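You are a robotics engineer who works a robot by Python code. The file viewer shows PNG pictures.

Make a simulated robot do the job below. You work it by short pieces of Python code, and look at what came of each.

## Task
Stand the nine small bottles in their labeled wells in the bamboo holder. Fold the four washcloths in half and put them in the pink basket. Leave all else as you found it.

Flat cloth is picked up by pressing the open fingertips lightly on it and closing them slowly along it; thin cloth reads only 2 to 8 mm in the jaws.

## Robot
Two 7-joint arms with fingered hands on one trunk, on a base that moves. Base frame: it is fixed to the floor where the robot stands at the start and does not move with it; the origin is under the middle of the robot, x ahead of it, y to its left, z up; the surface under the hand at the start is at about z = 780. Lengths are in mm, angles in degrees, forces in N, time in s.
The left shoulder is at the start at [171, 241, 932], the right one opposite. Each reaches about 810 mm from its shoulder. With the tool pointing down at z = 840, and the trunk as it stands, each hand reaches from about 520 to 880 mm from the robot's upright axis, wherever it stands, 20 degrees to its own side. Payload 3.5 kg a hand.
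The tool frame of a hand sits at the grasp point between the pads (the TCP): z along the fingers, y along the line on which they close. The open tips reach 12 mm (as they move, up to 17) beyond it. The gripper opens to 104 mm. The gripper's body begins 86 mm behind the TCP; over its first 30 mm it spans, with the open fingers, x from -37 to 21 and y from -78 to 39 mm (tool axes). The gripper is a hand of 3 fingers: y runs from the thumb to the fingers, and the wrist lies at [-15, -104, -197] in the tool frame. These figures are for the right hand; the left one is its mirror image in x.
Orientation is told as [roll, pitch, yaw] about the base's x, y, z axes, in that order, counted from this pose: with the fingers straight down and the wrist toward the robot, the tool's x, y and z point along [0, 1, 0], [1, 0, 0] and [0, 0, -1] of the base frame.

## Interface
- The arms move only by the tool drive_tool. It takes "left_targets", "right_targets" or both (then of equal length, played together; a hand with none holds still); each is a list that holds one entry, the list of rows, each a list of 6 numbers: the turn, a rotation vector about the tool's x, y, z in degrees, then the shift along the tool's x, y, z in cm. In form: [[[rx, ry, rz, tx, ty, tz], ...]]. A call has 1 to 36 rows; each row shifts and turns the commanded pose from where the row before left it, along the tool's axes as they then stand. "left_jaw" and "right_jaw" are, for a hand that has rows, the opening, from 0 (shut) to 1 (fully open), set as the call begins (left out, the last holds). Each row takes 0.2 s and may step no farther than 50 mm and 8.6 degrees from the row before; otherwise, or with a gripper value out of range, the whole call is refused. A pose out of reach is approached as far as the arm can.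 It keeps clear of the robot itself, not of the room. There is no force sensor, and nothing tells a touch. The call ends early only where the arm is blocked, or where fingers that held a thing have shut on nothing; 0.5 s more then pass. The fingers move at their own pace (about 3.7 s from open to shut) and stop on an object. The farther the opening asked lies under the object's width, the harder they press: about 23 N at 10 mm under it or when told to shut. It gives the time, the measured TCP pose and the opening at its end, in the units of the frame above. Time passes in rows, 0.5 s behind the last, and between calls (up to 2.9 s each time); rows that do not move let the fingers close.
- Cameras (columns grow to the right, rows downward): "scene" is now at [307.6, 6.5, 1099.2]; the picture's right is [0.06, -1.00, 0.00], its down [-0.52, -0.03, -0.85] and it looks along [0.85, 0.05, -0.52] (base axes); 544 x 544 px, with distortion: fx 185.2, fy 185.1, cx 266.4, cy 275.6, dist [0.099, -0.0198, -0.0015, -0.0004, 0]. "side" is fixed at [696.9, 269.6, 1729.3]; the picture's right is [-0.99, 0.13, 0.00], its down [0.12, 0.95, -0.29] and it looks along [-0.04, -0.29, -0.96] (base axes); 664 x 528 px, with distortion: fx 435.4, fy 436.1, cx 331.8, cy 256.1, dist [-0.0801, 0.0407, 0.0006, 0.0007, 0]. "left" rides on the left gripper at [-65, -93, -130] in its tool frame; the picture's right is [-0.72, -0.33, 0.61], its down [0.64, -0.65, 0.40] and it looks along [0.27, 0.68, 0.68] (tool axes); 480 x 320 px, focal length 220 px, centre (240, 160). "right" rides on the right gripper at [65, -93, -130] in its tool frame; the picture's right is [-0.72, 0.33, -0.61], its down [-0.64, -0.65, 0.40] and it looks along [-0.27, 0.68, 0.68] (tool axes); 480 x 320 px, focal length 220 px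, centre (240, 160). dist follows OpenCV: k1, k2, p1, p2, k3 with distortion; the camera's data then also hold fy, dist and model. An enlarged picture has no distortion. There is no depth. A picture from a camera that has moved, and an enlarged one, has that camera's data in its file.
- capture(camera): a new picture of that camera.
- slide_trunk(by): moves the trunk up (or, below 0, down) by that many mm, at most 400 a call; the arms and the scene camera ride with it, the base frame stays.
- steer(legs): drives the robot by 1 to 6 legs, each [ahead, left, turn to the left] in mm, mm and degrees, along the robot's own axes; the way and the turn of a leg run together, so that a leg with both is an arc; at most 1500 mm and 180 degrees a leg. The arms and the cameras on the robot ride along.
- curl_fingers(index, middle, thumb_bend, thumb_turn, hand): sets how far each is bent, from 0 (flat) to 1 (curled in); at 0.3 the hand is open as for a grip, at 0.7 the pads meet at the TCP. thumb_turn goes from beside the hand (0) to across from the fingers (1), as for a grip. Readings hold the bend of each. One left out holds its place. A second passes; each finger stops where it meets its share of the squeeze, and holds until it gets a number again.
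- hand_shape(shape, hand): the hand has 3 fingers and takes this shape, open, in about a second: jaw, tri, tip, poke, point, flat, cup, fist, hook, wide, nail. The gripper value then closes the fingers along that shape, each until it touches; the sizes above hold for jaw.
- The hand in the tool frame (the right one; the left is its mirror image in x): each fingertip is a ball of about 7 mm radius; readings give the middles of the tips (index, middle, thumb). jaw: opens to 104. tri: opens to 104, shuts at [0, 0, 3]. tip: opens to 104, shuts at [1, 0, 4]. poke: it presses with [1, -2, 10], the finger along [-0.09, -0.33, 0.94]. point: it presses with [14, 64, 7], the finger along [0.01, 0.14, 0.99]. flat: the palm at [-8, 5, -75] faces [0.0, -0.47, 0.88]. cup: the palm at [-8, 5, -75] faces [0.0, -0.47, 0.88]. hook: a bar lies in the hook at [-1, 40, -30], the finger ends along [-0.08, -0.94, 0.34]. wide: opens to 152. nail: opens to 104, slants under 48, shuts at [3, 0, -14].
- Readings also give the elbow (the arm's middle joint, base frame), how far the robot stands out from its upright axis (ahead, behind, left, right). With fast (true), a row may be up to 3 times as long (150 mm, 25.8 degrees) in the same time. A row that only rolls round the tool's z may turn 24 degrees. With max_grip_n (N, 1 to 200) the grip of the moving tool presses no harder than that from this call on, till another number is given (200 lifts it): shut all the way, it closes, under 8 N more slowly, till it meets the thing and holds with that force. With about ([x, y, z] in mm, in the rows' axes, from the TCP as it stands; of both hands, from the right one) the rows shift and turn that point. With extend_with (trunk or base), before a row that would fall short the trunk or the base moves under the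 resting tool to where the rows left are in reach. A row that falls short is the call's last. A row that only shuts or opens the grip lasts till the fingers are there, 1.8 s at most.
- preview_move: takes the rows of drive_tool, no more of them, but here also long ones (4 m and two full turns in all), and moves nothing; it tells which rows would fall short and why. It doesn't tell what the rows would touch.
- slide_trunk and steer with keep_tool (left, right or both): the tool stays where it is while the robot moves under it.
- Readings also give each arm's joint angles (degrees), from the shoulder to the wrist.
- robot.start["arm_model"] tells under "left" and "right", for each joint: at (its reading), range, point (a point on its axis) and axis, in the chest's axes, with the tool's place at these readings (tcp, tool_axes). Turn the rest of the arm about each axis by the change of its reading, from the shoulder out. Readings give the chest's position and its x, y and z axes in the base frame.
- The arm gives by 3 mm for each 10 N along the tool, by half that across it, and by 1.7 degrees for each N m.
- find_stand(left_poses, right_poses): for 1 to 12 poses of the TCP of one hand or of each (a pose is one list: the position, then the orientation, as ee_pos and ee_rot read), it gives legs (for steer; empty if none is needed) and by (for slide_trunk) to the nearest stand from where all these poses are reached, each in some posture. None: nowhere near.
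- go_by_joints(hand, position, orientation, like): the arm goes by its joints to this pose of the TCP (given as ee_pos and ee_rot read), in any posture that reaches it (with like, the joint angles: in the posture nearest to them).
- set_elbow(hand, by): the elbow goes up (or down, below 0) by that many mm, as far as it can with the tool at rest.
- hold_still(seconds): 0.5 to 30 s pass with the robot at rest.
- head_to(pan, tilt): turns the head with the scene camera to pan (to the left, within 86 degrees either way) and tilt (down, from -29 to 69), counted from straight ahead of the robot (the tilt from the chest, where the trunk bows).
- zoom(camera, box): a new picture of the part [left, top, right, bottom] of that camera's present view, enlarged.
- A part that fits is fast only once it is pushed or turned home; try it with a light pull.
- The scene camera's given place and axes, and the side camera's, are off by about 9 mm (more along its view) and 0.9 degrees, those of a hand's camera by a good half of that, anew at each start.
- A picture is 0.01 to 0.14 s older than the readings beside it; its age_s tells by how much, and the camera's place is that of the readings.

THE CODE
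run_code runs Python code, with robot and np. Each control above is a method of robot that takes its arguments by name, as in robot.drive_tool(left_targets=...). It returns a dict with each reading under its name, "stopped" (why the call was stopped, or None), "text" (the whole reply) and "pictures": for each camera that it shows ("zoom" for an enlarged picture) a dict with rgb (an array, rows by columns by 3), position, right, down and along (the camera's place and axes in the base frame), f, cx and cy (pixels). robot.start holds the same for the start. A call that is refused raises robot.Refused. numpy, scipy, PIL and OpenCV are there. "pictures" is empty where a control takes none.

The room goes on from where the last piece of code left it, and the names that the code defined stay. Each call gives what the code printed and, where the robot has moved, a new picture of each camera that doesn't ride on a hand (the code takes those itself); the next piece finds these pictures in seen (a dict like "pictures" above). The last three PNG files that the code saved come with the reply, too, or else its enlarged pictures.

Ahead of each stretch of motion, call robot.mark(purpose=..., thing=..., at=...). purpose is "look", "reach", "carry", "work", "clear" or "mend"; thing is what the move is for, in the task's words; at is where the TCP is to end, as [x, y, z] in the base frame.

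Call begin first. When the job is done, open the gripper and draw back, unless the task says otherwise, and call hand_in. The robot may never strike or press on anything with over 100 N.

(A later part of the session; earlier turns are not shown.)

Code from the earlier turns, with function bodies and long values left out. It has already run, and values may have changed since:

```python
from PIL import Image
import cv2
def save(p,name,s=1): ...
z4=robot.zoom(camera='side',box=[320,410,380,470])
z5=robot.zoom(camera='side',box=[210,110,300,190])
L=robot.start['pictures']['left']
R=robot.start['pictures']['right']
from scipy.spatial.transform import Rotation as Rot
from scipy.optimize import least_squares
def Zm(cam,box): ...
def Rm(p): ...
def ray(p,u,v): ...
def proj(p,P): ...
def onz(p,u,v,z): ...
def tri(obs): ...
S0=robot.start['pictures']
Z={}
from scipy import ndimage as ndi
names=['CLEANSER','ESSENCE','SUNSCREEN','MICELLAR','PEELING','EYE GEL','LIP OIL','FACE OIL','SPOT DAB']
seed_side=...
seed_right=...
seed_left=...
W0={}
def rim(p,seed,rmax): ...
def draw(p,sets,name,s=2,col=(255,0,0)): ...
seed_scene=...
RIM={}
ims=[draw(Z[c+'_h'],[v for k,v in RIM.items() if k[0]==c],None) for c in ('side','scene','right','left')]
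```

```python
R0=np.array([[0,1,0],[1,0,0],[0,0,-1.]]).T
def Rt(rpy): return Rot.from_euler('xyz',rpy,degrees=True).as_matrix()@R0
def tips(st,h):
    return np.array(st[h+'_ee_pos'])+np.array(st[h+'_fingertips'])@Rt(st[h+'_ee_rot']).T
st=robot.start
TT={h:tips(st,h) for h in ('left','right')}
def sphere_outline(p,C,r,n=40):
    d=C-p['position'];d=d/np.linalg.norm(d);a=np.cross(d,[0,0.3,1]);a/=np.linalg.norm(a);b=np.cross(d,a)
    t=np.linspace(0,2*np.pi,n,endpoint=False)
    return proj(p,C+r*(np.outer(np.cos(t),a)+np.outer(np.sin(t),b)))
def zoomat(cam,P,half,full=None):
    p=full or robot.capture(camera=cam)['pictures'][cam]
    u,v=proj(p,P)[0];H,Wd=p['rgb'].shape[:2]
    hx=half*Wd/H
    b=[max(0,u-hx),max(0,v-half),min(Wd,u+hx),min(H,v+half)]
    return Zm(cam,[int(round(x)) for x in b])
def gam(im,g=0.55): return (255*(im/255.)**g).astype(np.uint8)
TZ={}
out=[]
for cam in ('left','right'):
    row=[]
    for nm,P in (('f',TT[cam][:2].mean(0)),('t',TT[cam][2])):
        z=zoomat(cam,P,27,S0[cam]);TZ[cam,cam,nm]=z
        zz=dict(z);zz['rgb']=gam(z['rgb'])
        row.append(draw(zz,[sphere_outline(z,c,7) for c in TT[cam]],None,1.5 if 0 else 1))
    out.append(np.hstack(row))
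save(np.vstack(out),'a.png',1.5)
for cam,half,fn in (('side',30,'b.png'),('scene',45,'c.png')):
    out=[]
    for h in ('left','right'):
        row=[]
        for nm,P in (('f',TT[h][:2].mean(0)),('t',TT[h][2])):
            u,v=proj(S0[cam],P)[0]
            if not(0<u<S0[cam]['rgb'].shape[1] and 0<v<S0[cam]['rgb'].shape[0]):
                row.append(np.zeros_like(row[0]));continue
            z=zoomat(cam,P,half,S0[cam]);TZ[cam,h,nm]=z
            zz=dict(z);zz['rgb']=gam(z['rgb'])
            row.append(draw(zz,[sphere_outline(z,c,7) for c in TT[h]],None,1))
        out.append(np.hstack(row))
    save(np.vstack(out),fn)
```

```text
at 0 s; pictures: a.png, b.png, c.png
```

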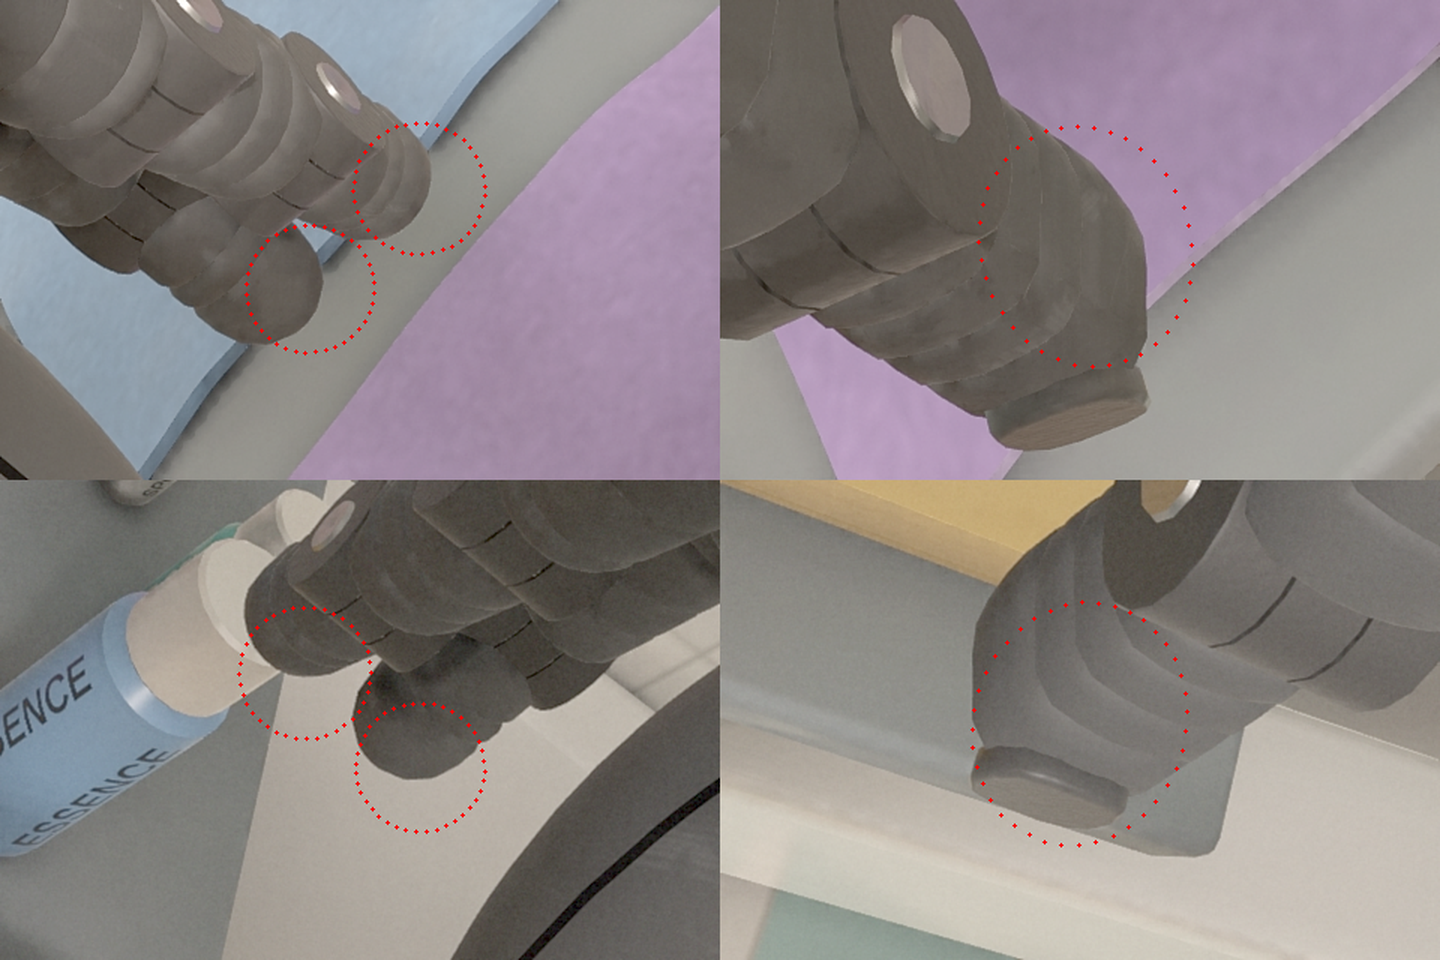

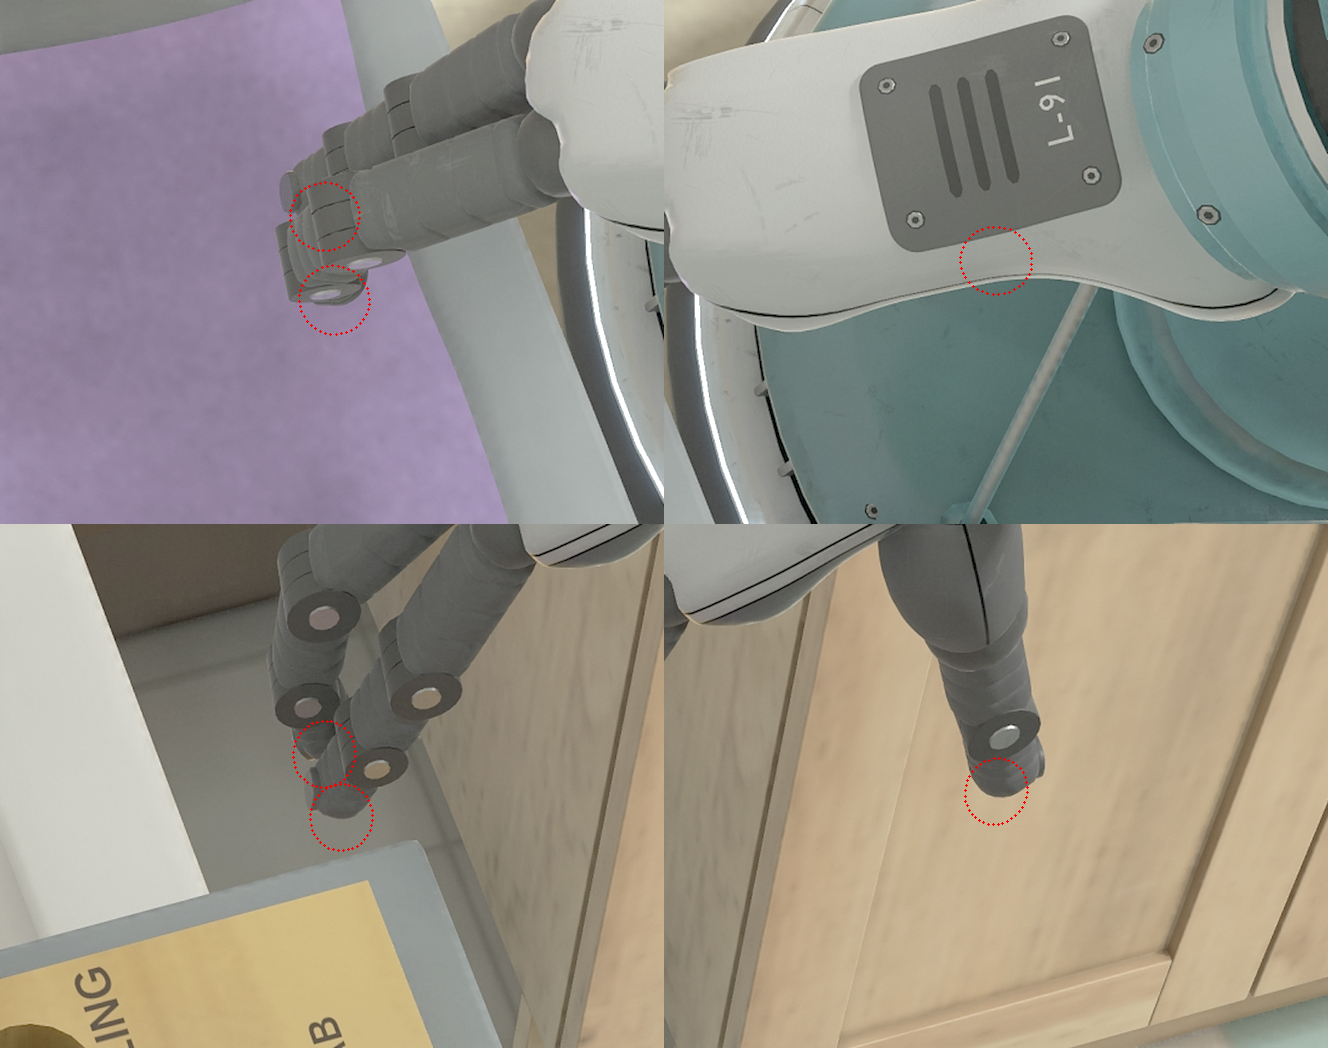

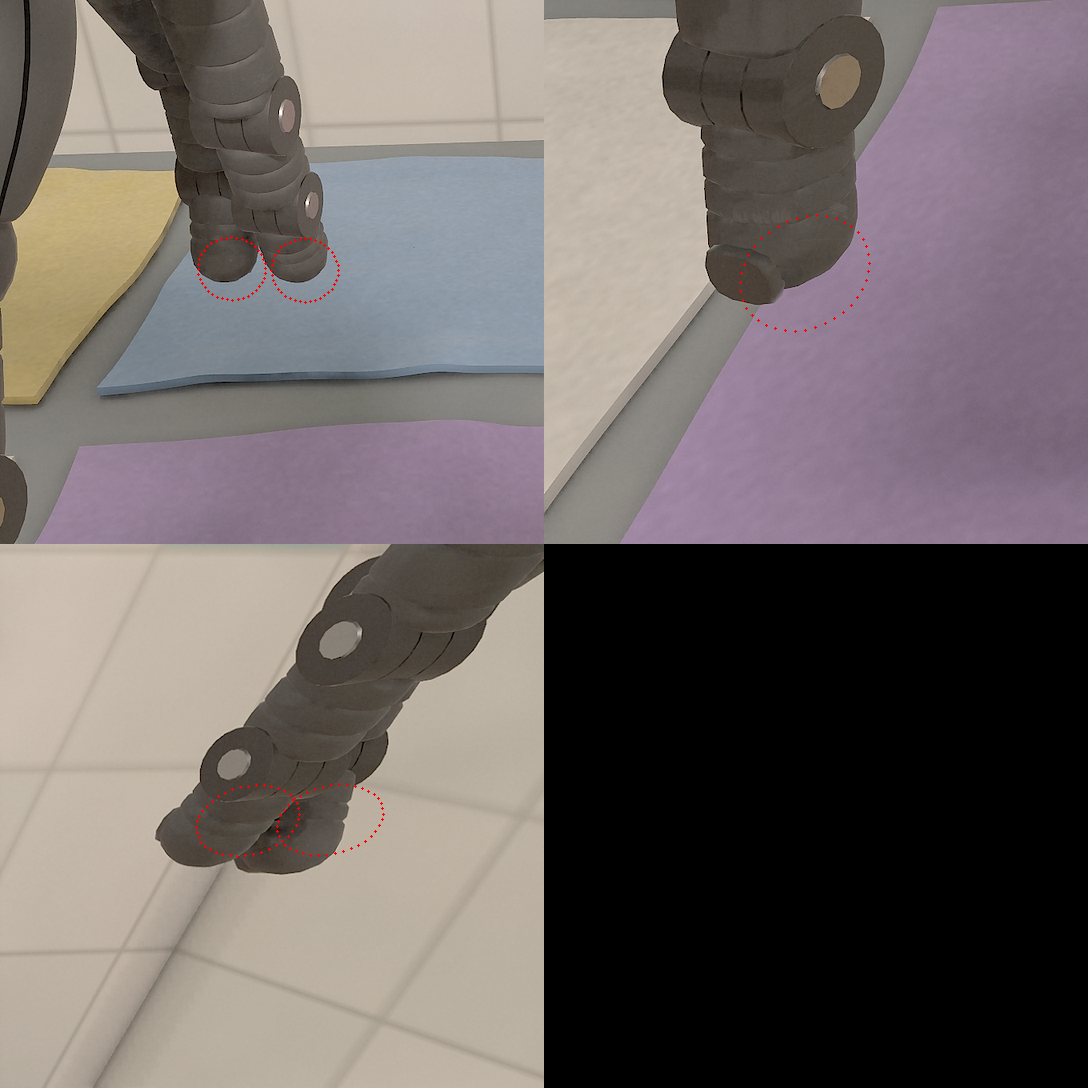

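```python
tipobs=[ # pic, cam, point, uv
 (TZ['left','left','f'],'left',TT['left'][0],np.array([369,178])/1.5),
 (TZ['left','left','f'],'left',TT['left'][1],np.array([261,283])/1.5),
 (TZ['left','left','t'],'left',TT['left'][2],np.array([1040-720,296])/1.5),
 (TZ['right','right','f'],'right',TT['right'][0],np.array([307,613-480])/1.5),
 (TZ['right','right','f'],'right',TT['right'][1],np.array([415,718-480])/1.5),
 (TZ['right','right','t'],'right',TT['right'][2],np.array([1079-720,680-480])/1.5),
 (TZ['side','left','f'],'side',TT['left'][1],np.array([334,271])),
 (TZ['side','right','f'],'side',TT['right'][0],np.array([340,787-524])),
 (TZ['side','right','t'],'side',TT['right'][2],np.array([997-664,766-524])),
 (TZ['scene','left','f'],'scene',TT['left'][0],np.array([296,252])),
 (TZ['scene','left','f'],'scene',TT['left'][1],np.array([222,252])),
 (TZ['scene','left','t'],'scene',TT['left'][2],np.array([793-544,229])),
 (TZ['scene','right','f'],'scene',TT['right'][0],np.array([208,832-544])),
 (TZ['scene','right','f'],'scene',TT['right'][1],np.array([293,839-544])),
]
cams=['side','scene','left','right']
def corr(p,c):
    q=dict(p);M=Rm(p)
    u,_,vt=np.linalg.svd(M);M=u@vt
    q['position']=np.array(p['position'],float)+M.T@c[:3]
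    M2=Rot.from_rotvec(np.radians(c[3:6])).as_matrix()@M
    q['right'],q['down'],q['along']=M2
    return q
def onzN(p,uv,z):
    uv=np.atleast_2d(uv)
    if 'dist' in p: return np.array([onz(p,u,v,z) for u,v in uv])
    d=np.c_[(uv[:,0]+.5-p['cx'])/p['f'],(uv[:,1]+.5-p['cy'])/p['f'],np.ones(len(uv))]@Rm(p)
    return p['position']+d*((z-p['position'][2])/d[:,2])[:,None]
rimobs=[(Z[c+'_h'],c,n,pts) for (c,n),pts in RIM.items()]
ptobs=[] # (name,[ (pic,cam,uv) ...])
def unpack(x):
    C={c:x[6*i:6*i+6] for i,c in enumerate(cams)}
    Wl={n:x[25+3*i:28+3*i] for i,n in enumerate(names)}
    return C,x[24],Wl
def res(x):
    C,zt,Wl=unpack(x);r=[]
    for c in cams:
        sp,sr=(5.5,0.55) if c in('side','scene') else (3,0.3)
        r+=list(C[c][:3]/np.array([sp,sp,sp*1.5]))+list(C[c][3:]/sr)
    for p,c,n,pts in rimobs:
        P=onzN(corr(p,C[c]),pts[::3],zt)
        r+=list((np.linalg.norm(P[:,:2]-Wl[n][:2],axis=1)-Wl[n][2])/0.6)
    for p,c,P,uv in tipobs:
        q=corr(p,C[c]);o,d=ray(q,*uv);e=(P-o)-d*((P-o)@d)
        r+=list(e/(0.8 if c in('left','right') else 1.2))
    return np.array(r)
x0=np.r_[np.zeros(24),822,np.concatenate([[*W0[n][:2],18] for n in names])]
sol=least_squares(res,x0,loss='soft_l1',f_scale=2);CC,ZT,WL=unpack(sol.x)
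cov=np.linalg.inv(sol.jac.T@sol.jac);sd=np.sqrt(np.diag(cov))
for c in cams: print(c,CC[c].round(2))
print('top',ZT,sd[24])
for i,n in enumerate(names): print(n,WL[n].round(1),sd[25+3*i:27+3*i].round(1))
r=res(sol.x);print(np.round(r[-42:].reshape(-1,3),1), np.sqrt(np.mean(r[24:-42]**2))*.6)
```

```text
side [3.88 2.41 0.73 0.24 0.28 0.08]
scene [ 3.58  4.19 -3.33 -0.47  0.02  0.83]
left [ 3.09  1.03  5.16 -0.17 -0.44  0.1 ]
right [-1.04  4.31  1.08  0.28 -0.36 -0.3 ]
top 812.9335601394625 0.9844186138803327
CLEANSER [593.9 -53.2  23.3] [0.8 0.4]
ESSENCE [ 606.5 -124.3   19.8] [0.8 0.5]
SUNSCREEN [ 619.1 -195.5   19.7] [0.9 0.6]
MICELLAR [ 631.8 -266.6   23.2] [0.9 0.8]
PEELING [ 644.4 -337.8   19.7] [1. 1.]
EYE GEL [ 535.1 -100.3   15.3] [0.7 0.4]
LIP OIL [ 547.7 -171.4   12.3] [0.7 0.5]
FACE OIL [ 560.4 -242.6   15.3] [0.8 0.6]
SPOT DAB [ 573.  -313.8   12.3] [0.8 0.8]
[[-0.4  0.1 -0.5]
 [-0.1  0.2 -0. ]
 [ 1.3 -0.2  0.2]
 [-0.9 -0.2 -0.9]
 [ 0.2 -0.1  0.3]
 [ 1.9  0.4  0.3]
 [ 0.   0.4 -0.1]
 [-0.8  0.2  0. ]
 [-0.7 -0.5  0.6]
 [-0.3  0.1 -0.5]
 [-0.  -0.2 -0.2]
 [-0.3  0.3  0. ]
 [-0.7 -0.7 -0.3]
 [ 0.  -0.1  0.5]] 0.12583329664080103
at 0 s; pictures: none, as the robot has not moved
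```

```python
def C_(p,cam): return corr(p,CC[cam])
Z['side_b']=Zm('side',[215,105,335,280]);Z['scene_b']=Zm('scene',[262,240,425,310]);Z['right_b']=Zm('right',[50,0,270,180])
# table height from holder corners
sh=C_(Z['side_h'],'side');ch=C_(Z['scene_h'],'scene');lh=C_(Z['left_h'],'left');rh=C_(Z['right_h'],'right')
print('near-left top',tri([(sh,1013/2,866/2),(ch,108/2,727/2),(lh,731/2,581/2)]))
print('near-left bottom',tri([(sh,1008/2,890/2),(ch,104/2,779/2),(lh,735/2,621/2)]))
print('far-left top',tri([(sh,630/2,979/2),(ch,32/2,419/2),(lh,370/2,404/2),(rh,119/2,43/2)]))
print('far-right top',tri([(sh,351/2,157/2),(ch,736/2,376/2),(rh,712/2,384/2)]))
print('near-right top',tri([(sh,703/2,64/2),(ch,1080/2,633/2)]))
save(Z['side_b'],'a.png',2);save(Z['scene_b'],'b.png',2);save(Z['right_b'],'c.png',2)
```

```text
near-left top (array([475.41926057, -37.62210253, 812.26530506]), [np.float64(0.490353976071998), np.float64(0.5337065885757486), np.float64(0.9985946416171316)])
near-left bottom (array([473.30064652, -37.38015245, 786.18250917]), [np.float64(0.6990364463553842), np.float64(0.7699695942631675), np.float64(0.5355759262490213)])
far-left top (array([621.03547087, -11.89792962, 812.72816833]), [np.float64(0.0815928720884443), np.float64(0.06985942481721191), np.float64(0.352923772295068), np.float64(0.341168327062311)])
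far-right top (array([ 684.17266573, -367.29123766,  812.81354125]), [np.float64(0.4630169683904033), np.float64(0.5469856456649952), np.float64(0.6231001707058352)])
near-right top (array([ 538.0756238 , -392.33526741,  813.64341775]), [np.float64(0.26934465097029364), np.float64(0.2693446509702672)])
at 0 s; pictures: a.png, b.png, c.png
```

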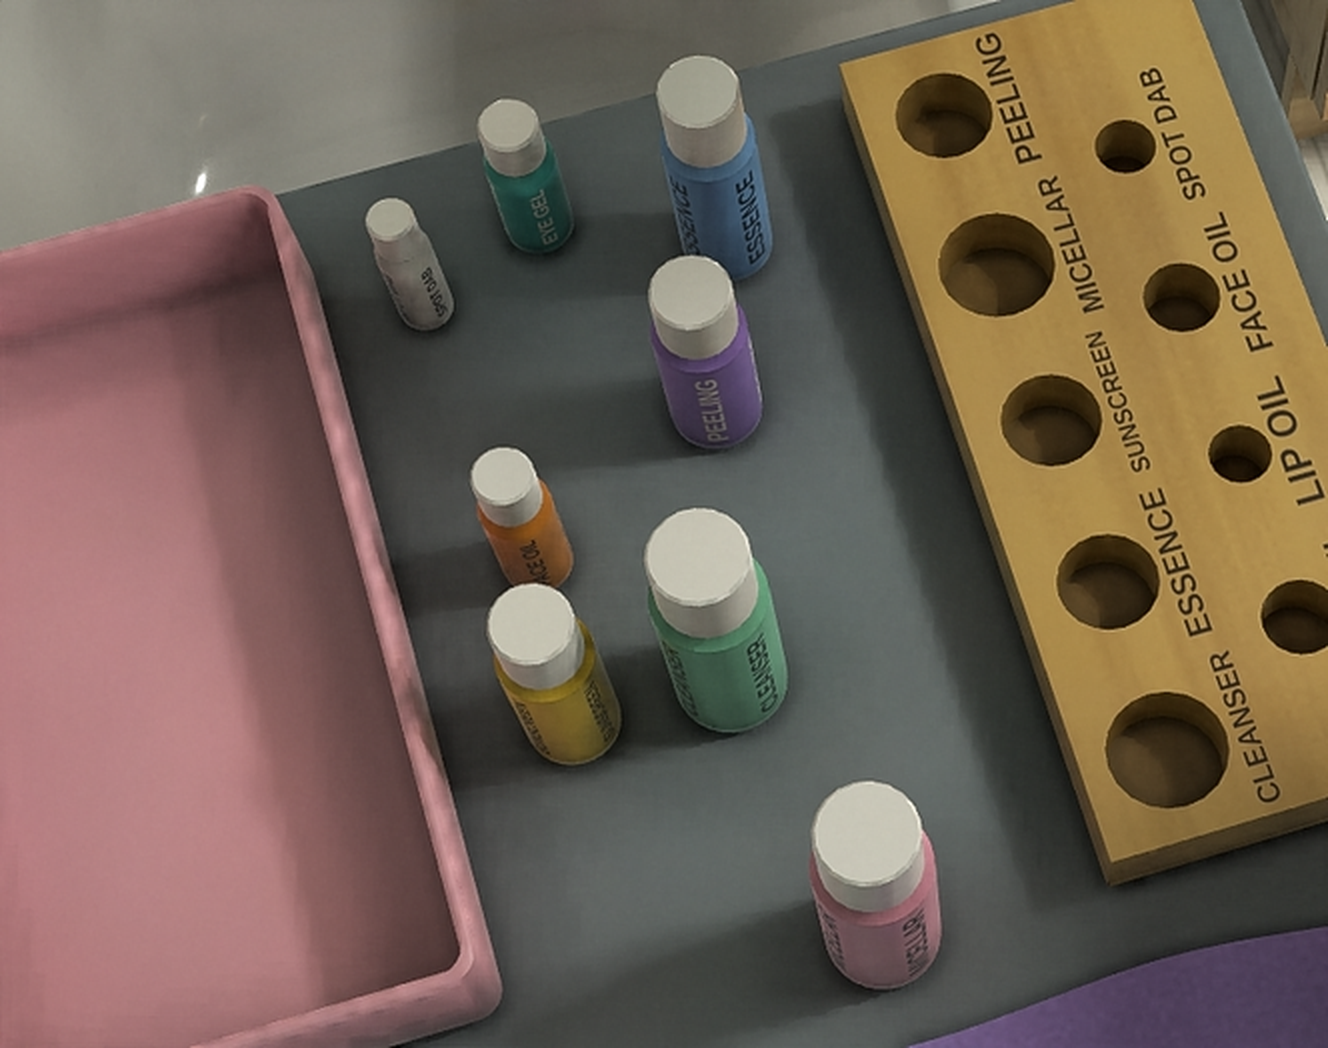

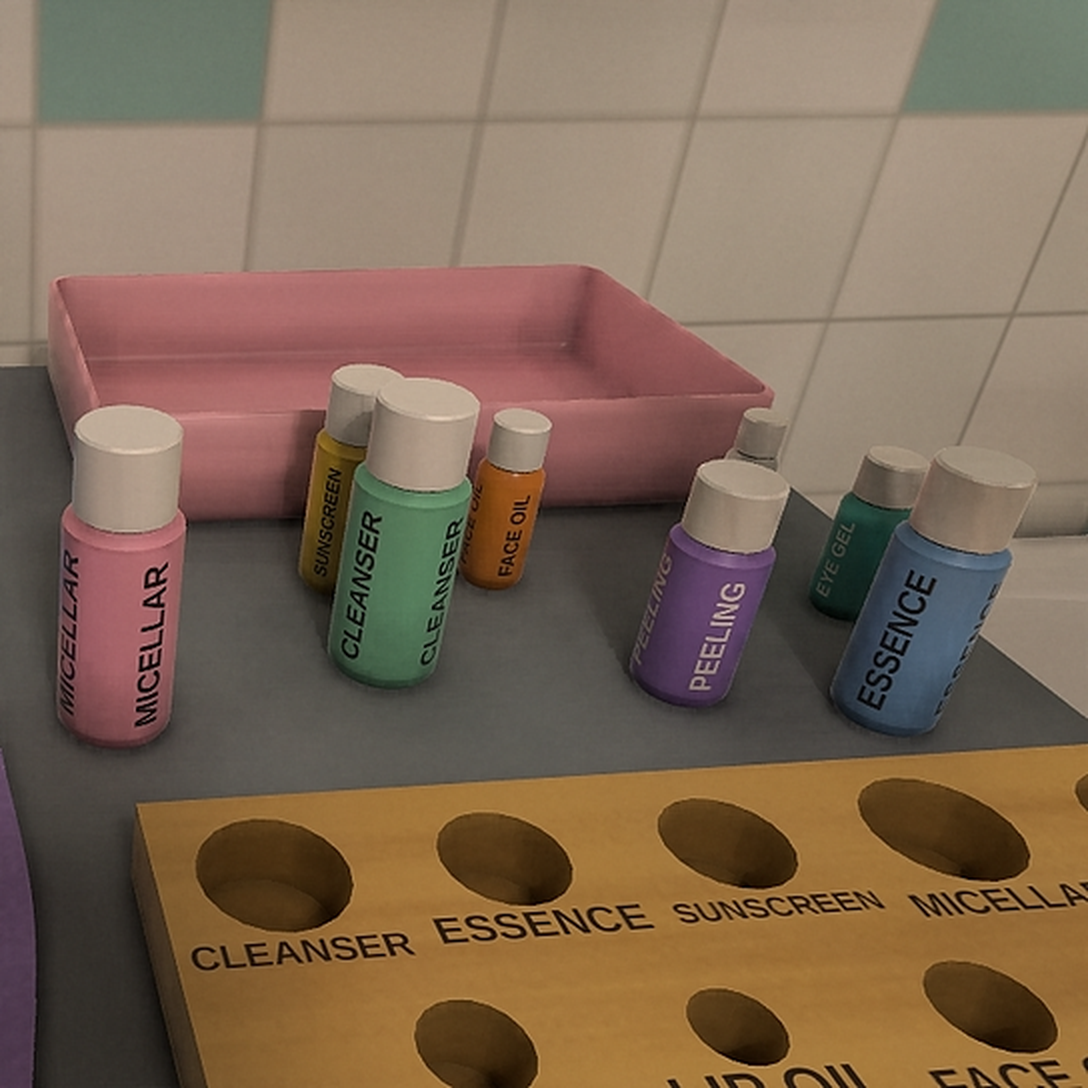

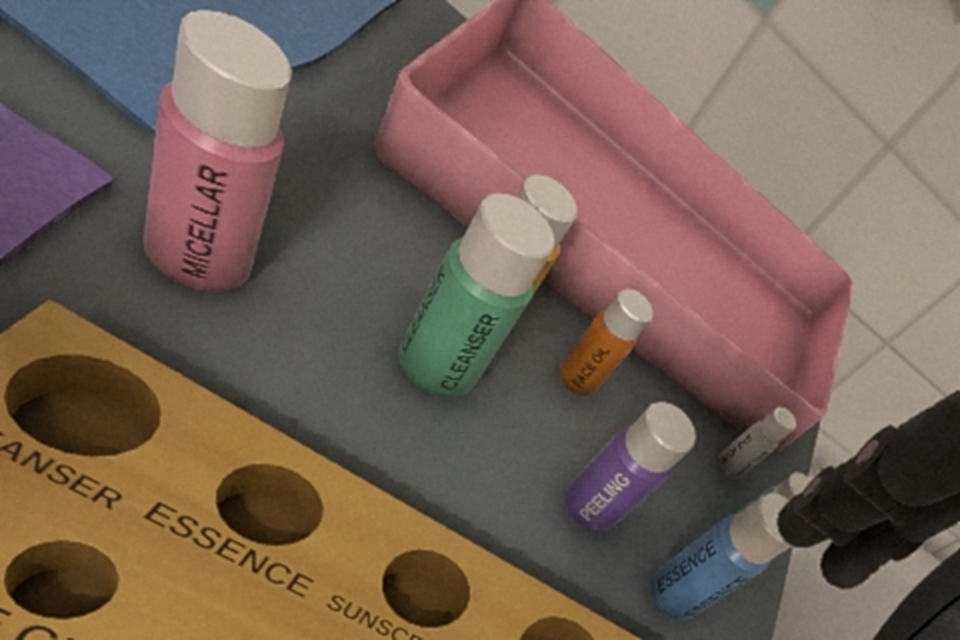

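```python
sb=C_(Z['side_b'],'side');cb=C_(Z['scene_b'],'scene');rb=C_(Z['right_b'],'right')
capobs={'MICELLAR':[(867,833),(129,427),(235,50)],'CLEANSER':[(699,557),(428,398),(517,227)],'SUNSCREEN':[(532,624),(367,378),(549,199)],
'FACE OIL':[(505,476),(522,420),(634,306)],'PEELING':[(692,293),(743,480),(669,429)],'ESSENCE':[(699,92),(984,467),None],'EYE GEL':[(508,125),(899,458),None],'SPOT DAB':[(390,219),(765,416),(784,420)]}
capw={'MICELLAR':110,'CLEANSER':107,'SUNSCREEN':87,'FACE OIL':66,'PEELING':85,'ESSENCE':83,'EYE GEL':61,'SPOT DAB':49}
B={}
for n,o in capobs.items():
    P,r=tri([(p,q[0]/2+.25,q[1]/2+.25) for p,q in zip((sb,cb,rb),o) if q])
    dep=(P-sb['position'])@sb['along']
    B[n]=P;print(n,P.round(1),np.round(r,1),'cap dia',round(capw[n]/2*dep/sb['f'],1),'well dia',round(2*WL[n][2],1))
def circ(P,r,n=60):
    t=np.linspace(0,2*np.pi,n,endpoint=False);return np.array(P)+r*np.c_[np.cos(t),np.sin(t),0*t]
ZS=783
def bmodel(p,n,P=None):
    P=B[n] if P is None else P;rb_=WL[n][2]-2.3
    return [proj(p,circ(P,rb_*.86))-.5,proj(p,circ([P[0],P[1],ZS+2],rb_))-.5]
draw(sb,sum([bmodel(sb,n) for n in B],[]),'a.png');draw(cb,sum([bmodel(cb,n) for n in B],[]),'b.png')
Z['side_c']=Zm('side',[150,230,540,528]);save(Z['side_c'],'c.png',2)
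```

```text
MICELLAR [708.1  -4.4 903.6] [0.2 0.5 0.6] cap dia 37.1 well dia 46.5
CLEANSER [ 755.4 -115.2  898.1] [0.2 0.5 0.5] cap dia 37.6 well dia 46.5
SUNSCREEN [ 818.4 -105.7  878.2] [0.4 1.  1. ] cap dia 31.0 well dia 39.5
FACE OIL [ 826.9 -175.4  858.3] [0.2 0.5 0.6] cap dia 24.5 well dia 30.6
PEELING [ 749.9 -234.3  872.5] [0.1 0.5 0.6] cap dia 31.8 well dia 39.4
ESSENCE [ 738.6 -309.1  888.2] [0.3 0.3] cap dia 31.2 well dia 39.5
EYE GEL [ 815.8 -328.5  853.5] [0.1 0.1] cap dia 23.8 well dia 30.6
SPOT DAB [ 865.  -295.9  847.7] [0.4 0.8 0.9] cap dia 19.0 well dia 24.5
at 0 s; pictures: a.png, b.png, c.png
```

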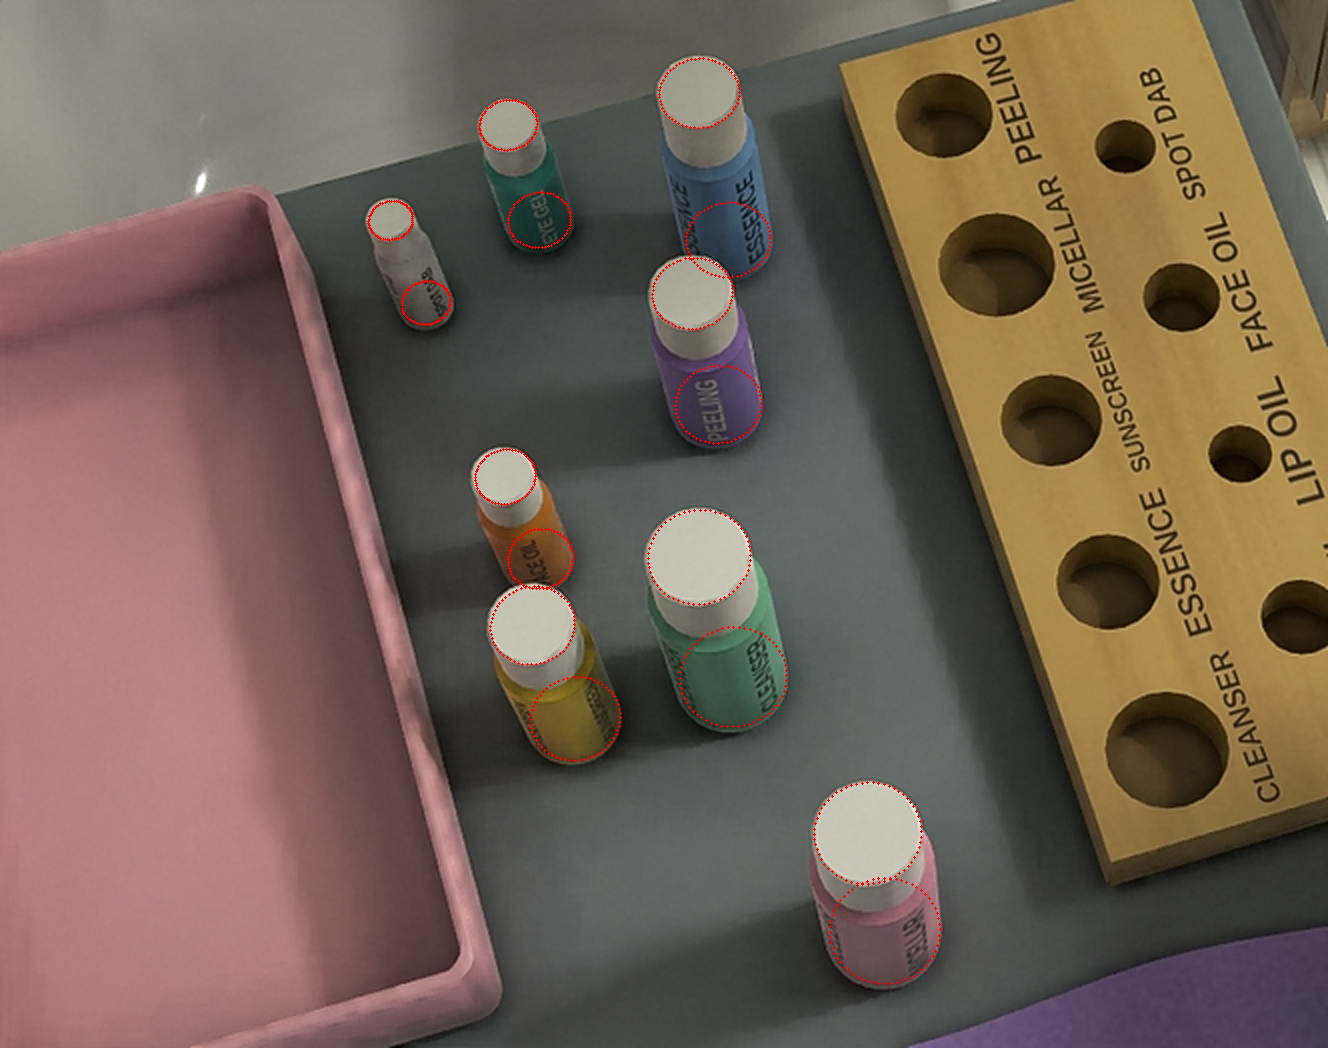

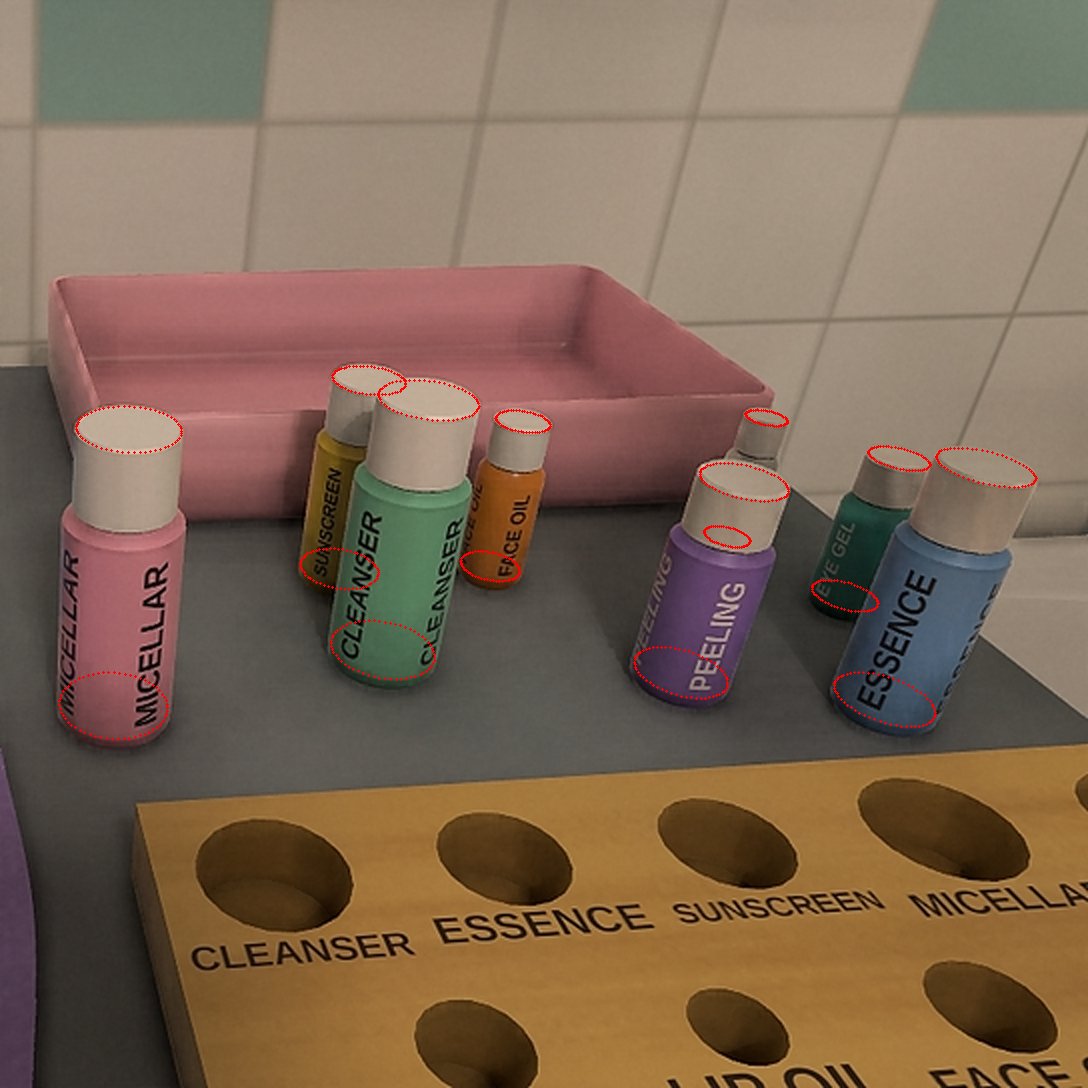

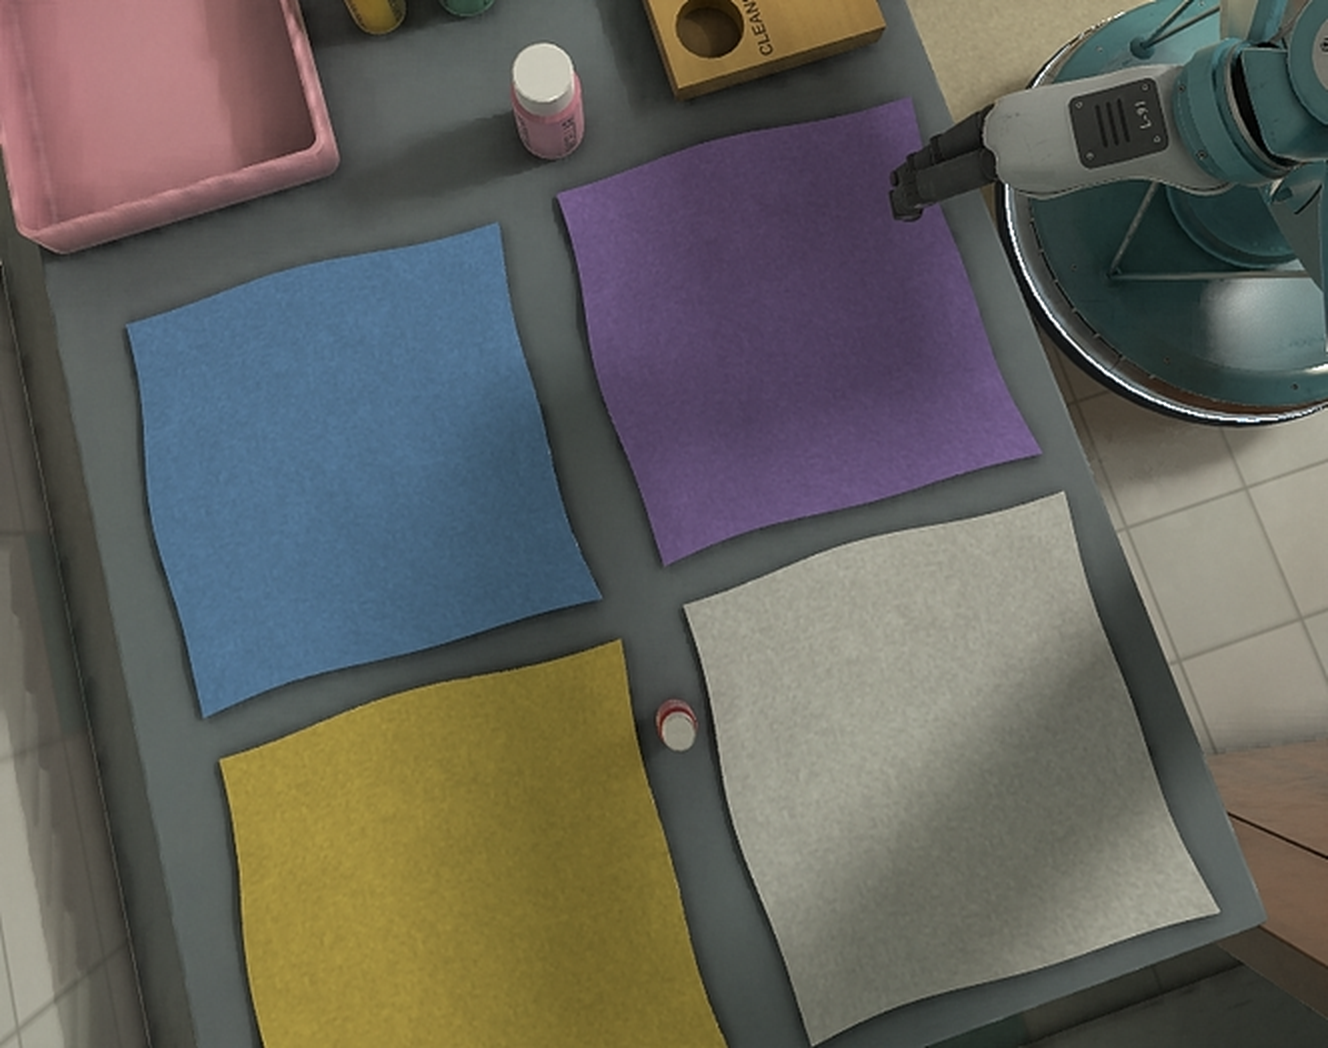

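```python
ZS=780.5
sc=C_(Z['side_c'],'side');side0=C_(S0['side'],'side');scene0=C_(S0['scene'],'scene')
cl={'purple':[(557,193),(911,98),(1042,455),(665,566)],'blue':[(126,325),(498,223),(602,599),(203,718)],'white':[(683,605),(1065,491),(1219,912),(812,1046)],'yellow':[(219,760),(622,639)]}
CL={k:np.array([onz(sc,u/2,v/2,784) for u,v in q]) for k,q in cl.items()}
for k in CL: print(k,CL[k].round(0).tolist(),np.linalg.norm(np.diff(np.vstack([CL[k],CL[k][:1]]),axis=0),axis=1).round(0))
print('board',[onz(side0,u,v,780).round(0) for u,v in [(368,96),(523,495),(148,290),(198,527)]])
lo=C_(z4['pictures']['zoom'],'side')
print('lip cap',[onz(lo,329,275,z).round(1) for z in (840,850,860)],'base',onz(lo,319,237,783))
print('basket',tri([(sb,262/2,192/2),(cb,770/2,392/2),(rb,832/2,340/2)][:2]),tri([(sb,468/2,975/2),(rb,405/2,72/2)]),tri([(side0,129,158),(cb,590/2,267/2),(rb,850/2,278/2)]),tri([(sc,22/2,232/2),(cb,55/2,279/2)]))
print('shelf',tri([(side0,110,386),(scene0,210,159)]), tri([(side0,25,410),(scene0,216,168)]))
def ortho(p,z,x0,x1,y0,y1,s=1.0):
    xs=np.arange(x1,x0,-1/s);ys=np.arange(y1,y0,-1/s)
    Y,X=np.meshgrid(ys,xs);P=np.c_[X.ravel(),Y.ravel(),np.full(X.size,z)]
    uv=(proj(p,P)-(0 if 'dist' in p else .5)).astype(np.float32);uv[((P-p['position'])@p['along'])<1]=-1
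    im=cv2.remap(p['rgb'],uv[:,0].reshape(X.shape),uv[:,1].reshape(X.shape),cv2.INTER_CUBIC).copy()
    for x in range(int(np.ceil(x0/50))*50,int(x1),50):
        r=int((x1-x)*s);im[r,::4]=(255,255,255) if x%100==0 else (0,0,0);cv2.putText(im,str(x),(2,r-2),0,.4,(255,255,0))
    for y in range(int(np.ceil(y0/50))*50,int(y1),50):
        c=min(int((y1-y)*s),im.shape[1]-1);im[::4,c]=(255,255,255) if y%100==0 else (0,0,0);cv2.putText(im,str(y),(c+2,12),0,.4,(255,255,0))
    return im
save(ortho(side0,783,300,1200,-500,700,1.1),'a.png')
save(Zm('scene',[180,60,460,300]),'b.png',2)
```

```text
purple [[711.0, 42.0, 784.0], [461.0, 7.0, 784.0], [422.0, 253.0, 784.0], [671.0, 290.0, 784.0]] [252. 250. 251. 251.]
blue [[1003.0, 95.0, 784.0], [752.0, 58.0, 784.0], [712.0, 304.0, 784.0], [963.0, 342.0, 784.0]] [253. 250. 253. 250.]
white [[663.0, 314.0, 784.0], [412.0, 277.0, 784.0], [374.0, 523.0, 784.0], [623.0, 561.0, 784.0]] [253. 249. 252. 250.]
yellow [[954.0, 367.0, 784.0], [703.0, 329.0, 784.0]] [254. 254.]
board [array([ 514., -426.,  780.]), array([346., 532., 780.]), array([1083.,   16.,  780.]), array([993., 507., 780.])]
lip cap [array([676.3, 378.6, 840. ]), array([676.5, 377.4, 850. ]), array([676.7, 376.2, 860. ])] base [676.46623842 376.75731255 783.        ]
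basket (array([ 916.38578369, -320.81314589,  838.78430933]), [np.float64(0.11937382519112712), np.float64(0.1193738251913493)]) (array([858.14345096,   7.74765413, 840.96289366]), [np.float64(1.8784728782785811), np.float64(1.878472878278494)]) (array([1103.06747147, -288.08868935,  838.78804951]), [np.float64(2.5748706039279288), np.float64(0.7731347802073751), np.float64(2.334703550540223)]) (array([1048.70214595,   37.84712877,  837.33060499]), [np.float64(0.830203616104737), np.float64(0.8302036161047294)])
shelf (array([1009.40865746,  234.63878386, 1097.8519418 ]), [np.float64(0.3118586629372039), np.float64(0.31185866293729514)]) (array([1148.78881569,  257.04364817, 1071.20032432]), [np.float64(4.088549465400051), np.float64(4.0885494654000185)])
Traceback (most recent call last):
  File "code9", line 22, in <module>
    save(ortho(side0,783,300,1200,-500,700,1.1),'a.png')
         ~~~~~^^^^^^^^^^^^^^^^^^^^^^^^^^^^^^^^^
  File "code9", line 18, in ortho
    r=int((x1-x)*s);im[r,::4]=(255,255,255) if x%100==0 else (0,0,0);cv2.putText(im,str(x),(2,r-2),0,.4,(255,255,0))
                    ~~^^^^^^^
IndexError: index 990 is out of bounds for axis 0 with size 990
at 0 s; pictures: none, as the robot has not moved
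```

```python
def ortho(p,z,x0,x1,y0,y1,s=1.0,grid=True):
    xs=np.arange(x1,x0,-1/s);ys=np.arange(y1,y0,-1/s)
    Y,X=np.meshgrid(ys,xs);P=np.c_[X.ravel(),Y.ravel(),np.full(X.size,z)]
    uv=(proj(p,P)-(0 if 'dist' in p else .5)).astype(np.float32);uv[((P-p['position'])@p['along'])<1]=-1
    im=cv2.remap(p['rgb'],uv[:,0].reshape(X.shape),uv[:,1].reshape(X.shape),cv2.INTER_CUBIC).copy()
    if grid:
      for x in range(int(np.ceil(x0/50))*50,int(x1),50):
        r=min(int((x1-x)*s),im.shape[0]-1);im[r,::4]=(255,255,255) if x%100==0 else (0,0,0);cv2.putText(im,str(x),(2,r-2),0,.4,(255,255,0))
      for y in range(int(np.ceil(y0/50))*50,int(y1),50):
        c=min(int((y1-y)*s),im.shape[1]-1);im[::4,c]=(255,255,255) if y%100==0 else (0,0,0);cv2.putText(im,str(y),(c+2,12),0,.4,(255,255,0))
    return im
save(ortho(side0,783,300,1200,-500,700,1.1),'a.png')
save(Zm('scene',[180,60,460,300]),'b.png',2)
print(robot.start['text'][:200])
import inspect
print([m for m in dir(robot) if not m.startswith('_')])
for n in ['MICELLAR','CLEANSER','SUNSCREEN','FACE OIL','PEELING','ESSENCE','EYE GEL','SPOT DAB']:
    print(n,robot.find_stand(right_poses=[[*B[n][:2],B[n][2]-12,0,0,0],[*WL[n][:2],B[n][2]-5,0,0,0]])['text'])
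```

```text
time_s: 0.0
left_ee_pos: [459.9, 109.9, 976.7]
left_ee_rot: [0.0, 0.0, 0.0]
left_finger_gap: 103.7
left_shape: jaw
left_bend: [0.3, 0.3, 0.3, 0.97]
left_fingertips: [[-6.0, 58.1, 3.3], [11.3, 59.2, 4.
['Refused', 'start']
MICELLAR legs: [[75.0, 0.0, 0.0]]
by: 0.0
CLEANSER legs: [[75.0, 0.0, 0.0]]
by: 0.0
SUNSCREEN legs: [[150.0, 0.0, 0.0]]
by: 0.0
FACE OIL legs: [[75.0, 75.0, 0.0], [0.0, 0.0, 15.0]]
by: 0.0
PEELING legs: [[75.0, 0.0, 0.0]]
by: 0.0
ESSENCE legs: [[75.0, 0.0, 0.0]]
by: 0.0
EYE GEL legs: [[150.0, -75.0, 0.0]]
by: 0.0
SPOT DAB legs: [[75.0, 0.0, 0.0], [0.0, 0.0, 30.0]]
by: 0.0
at 0 s; pictures: scene, side, a.png, b.png
```

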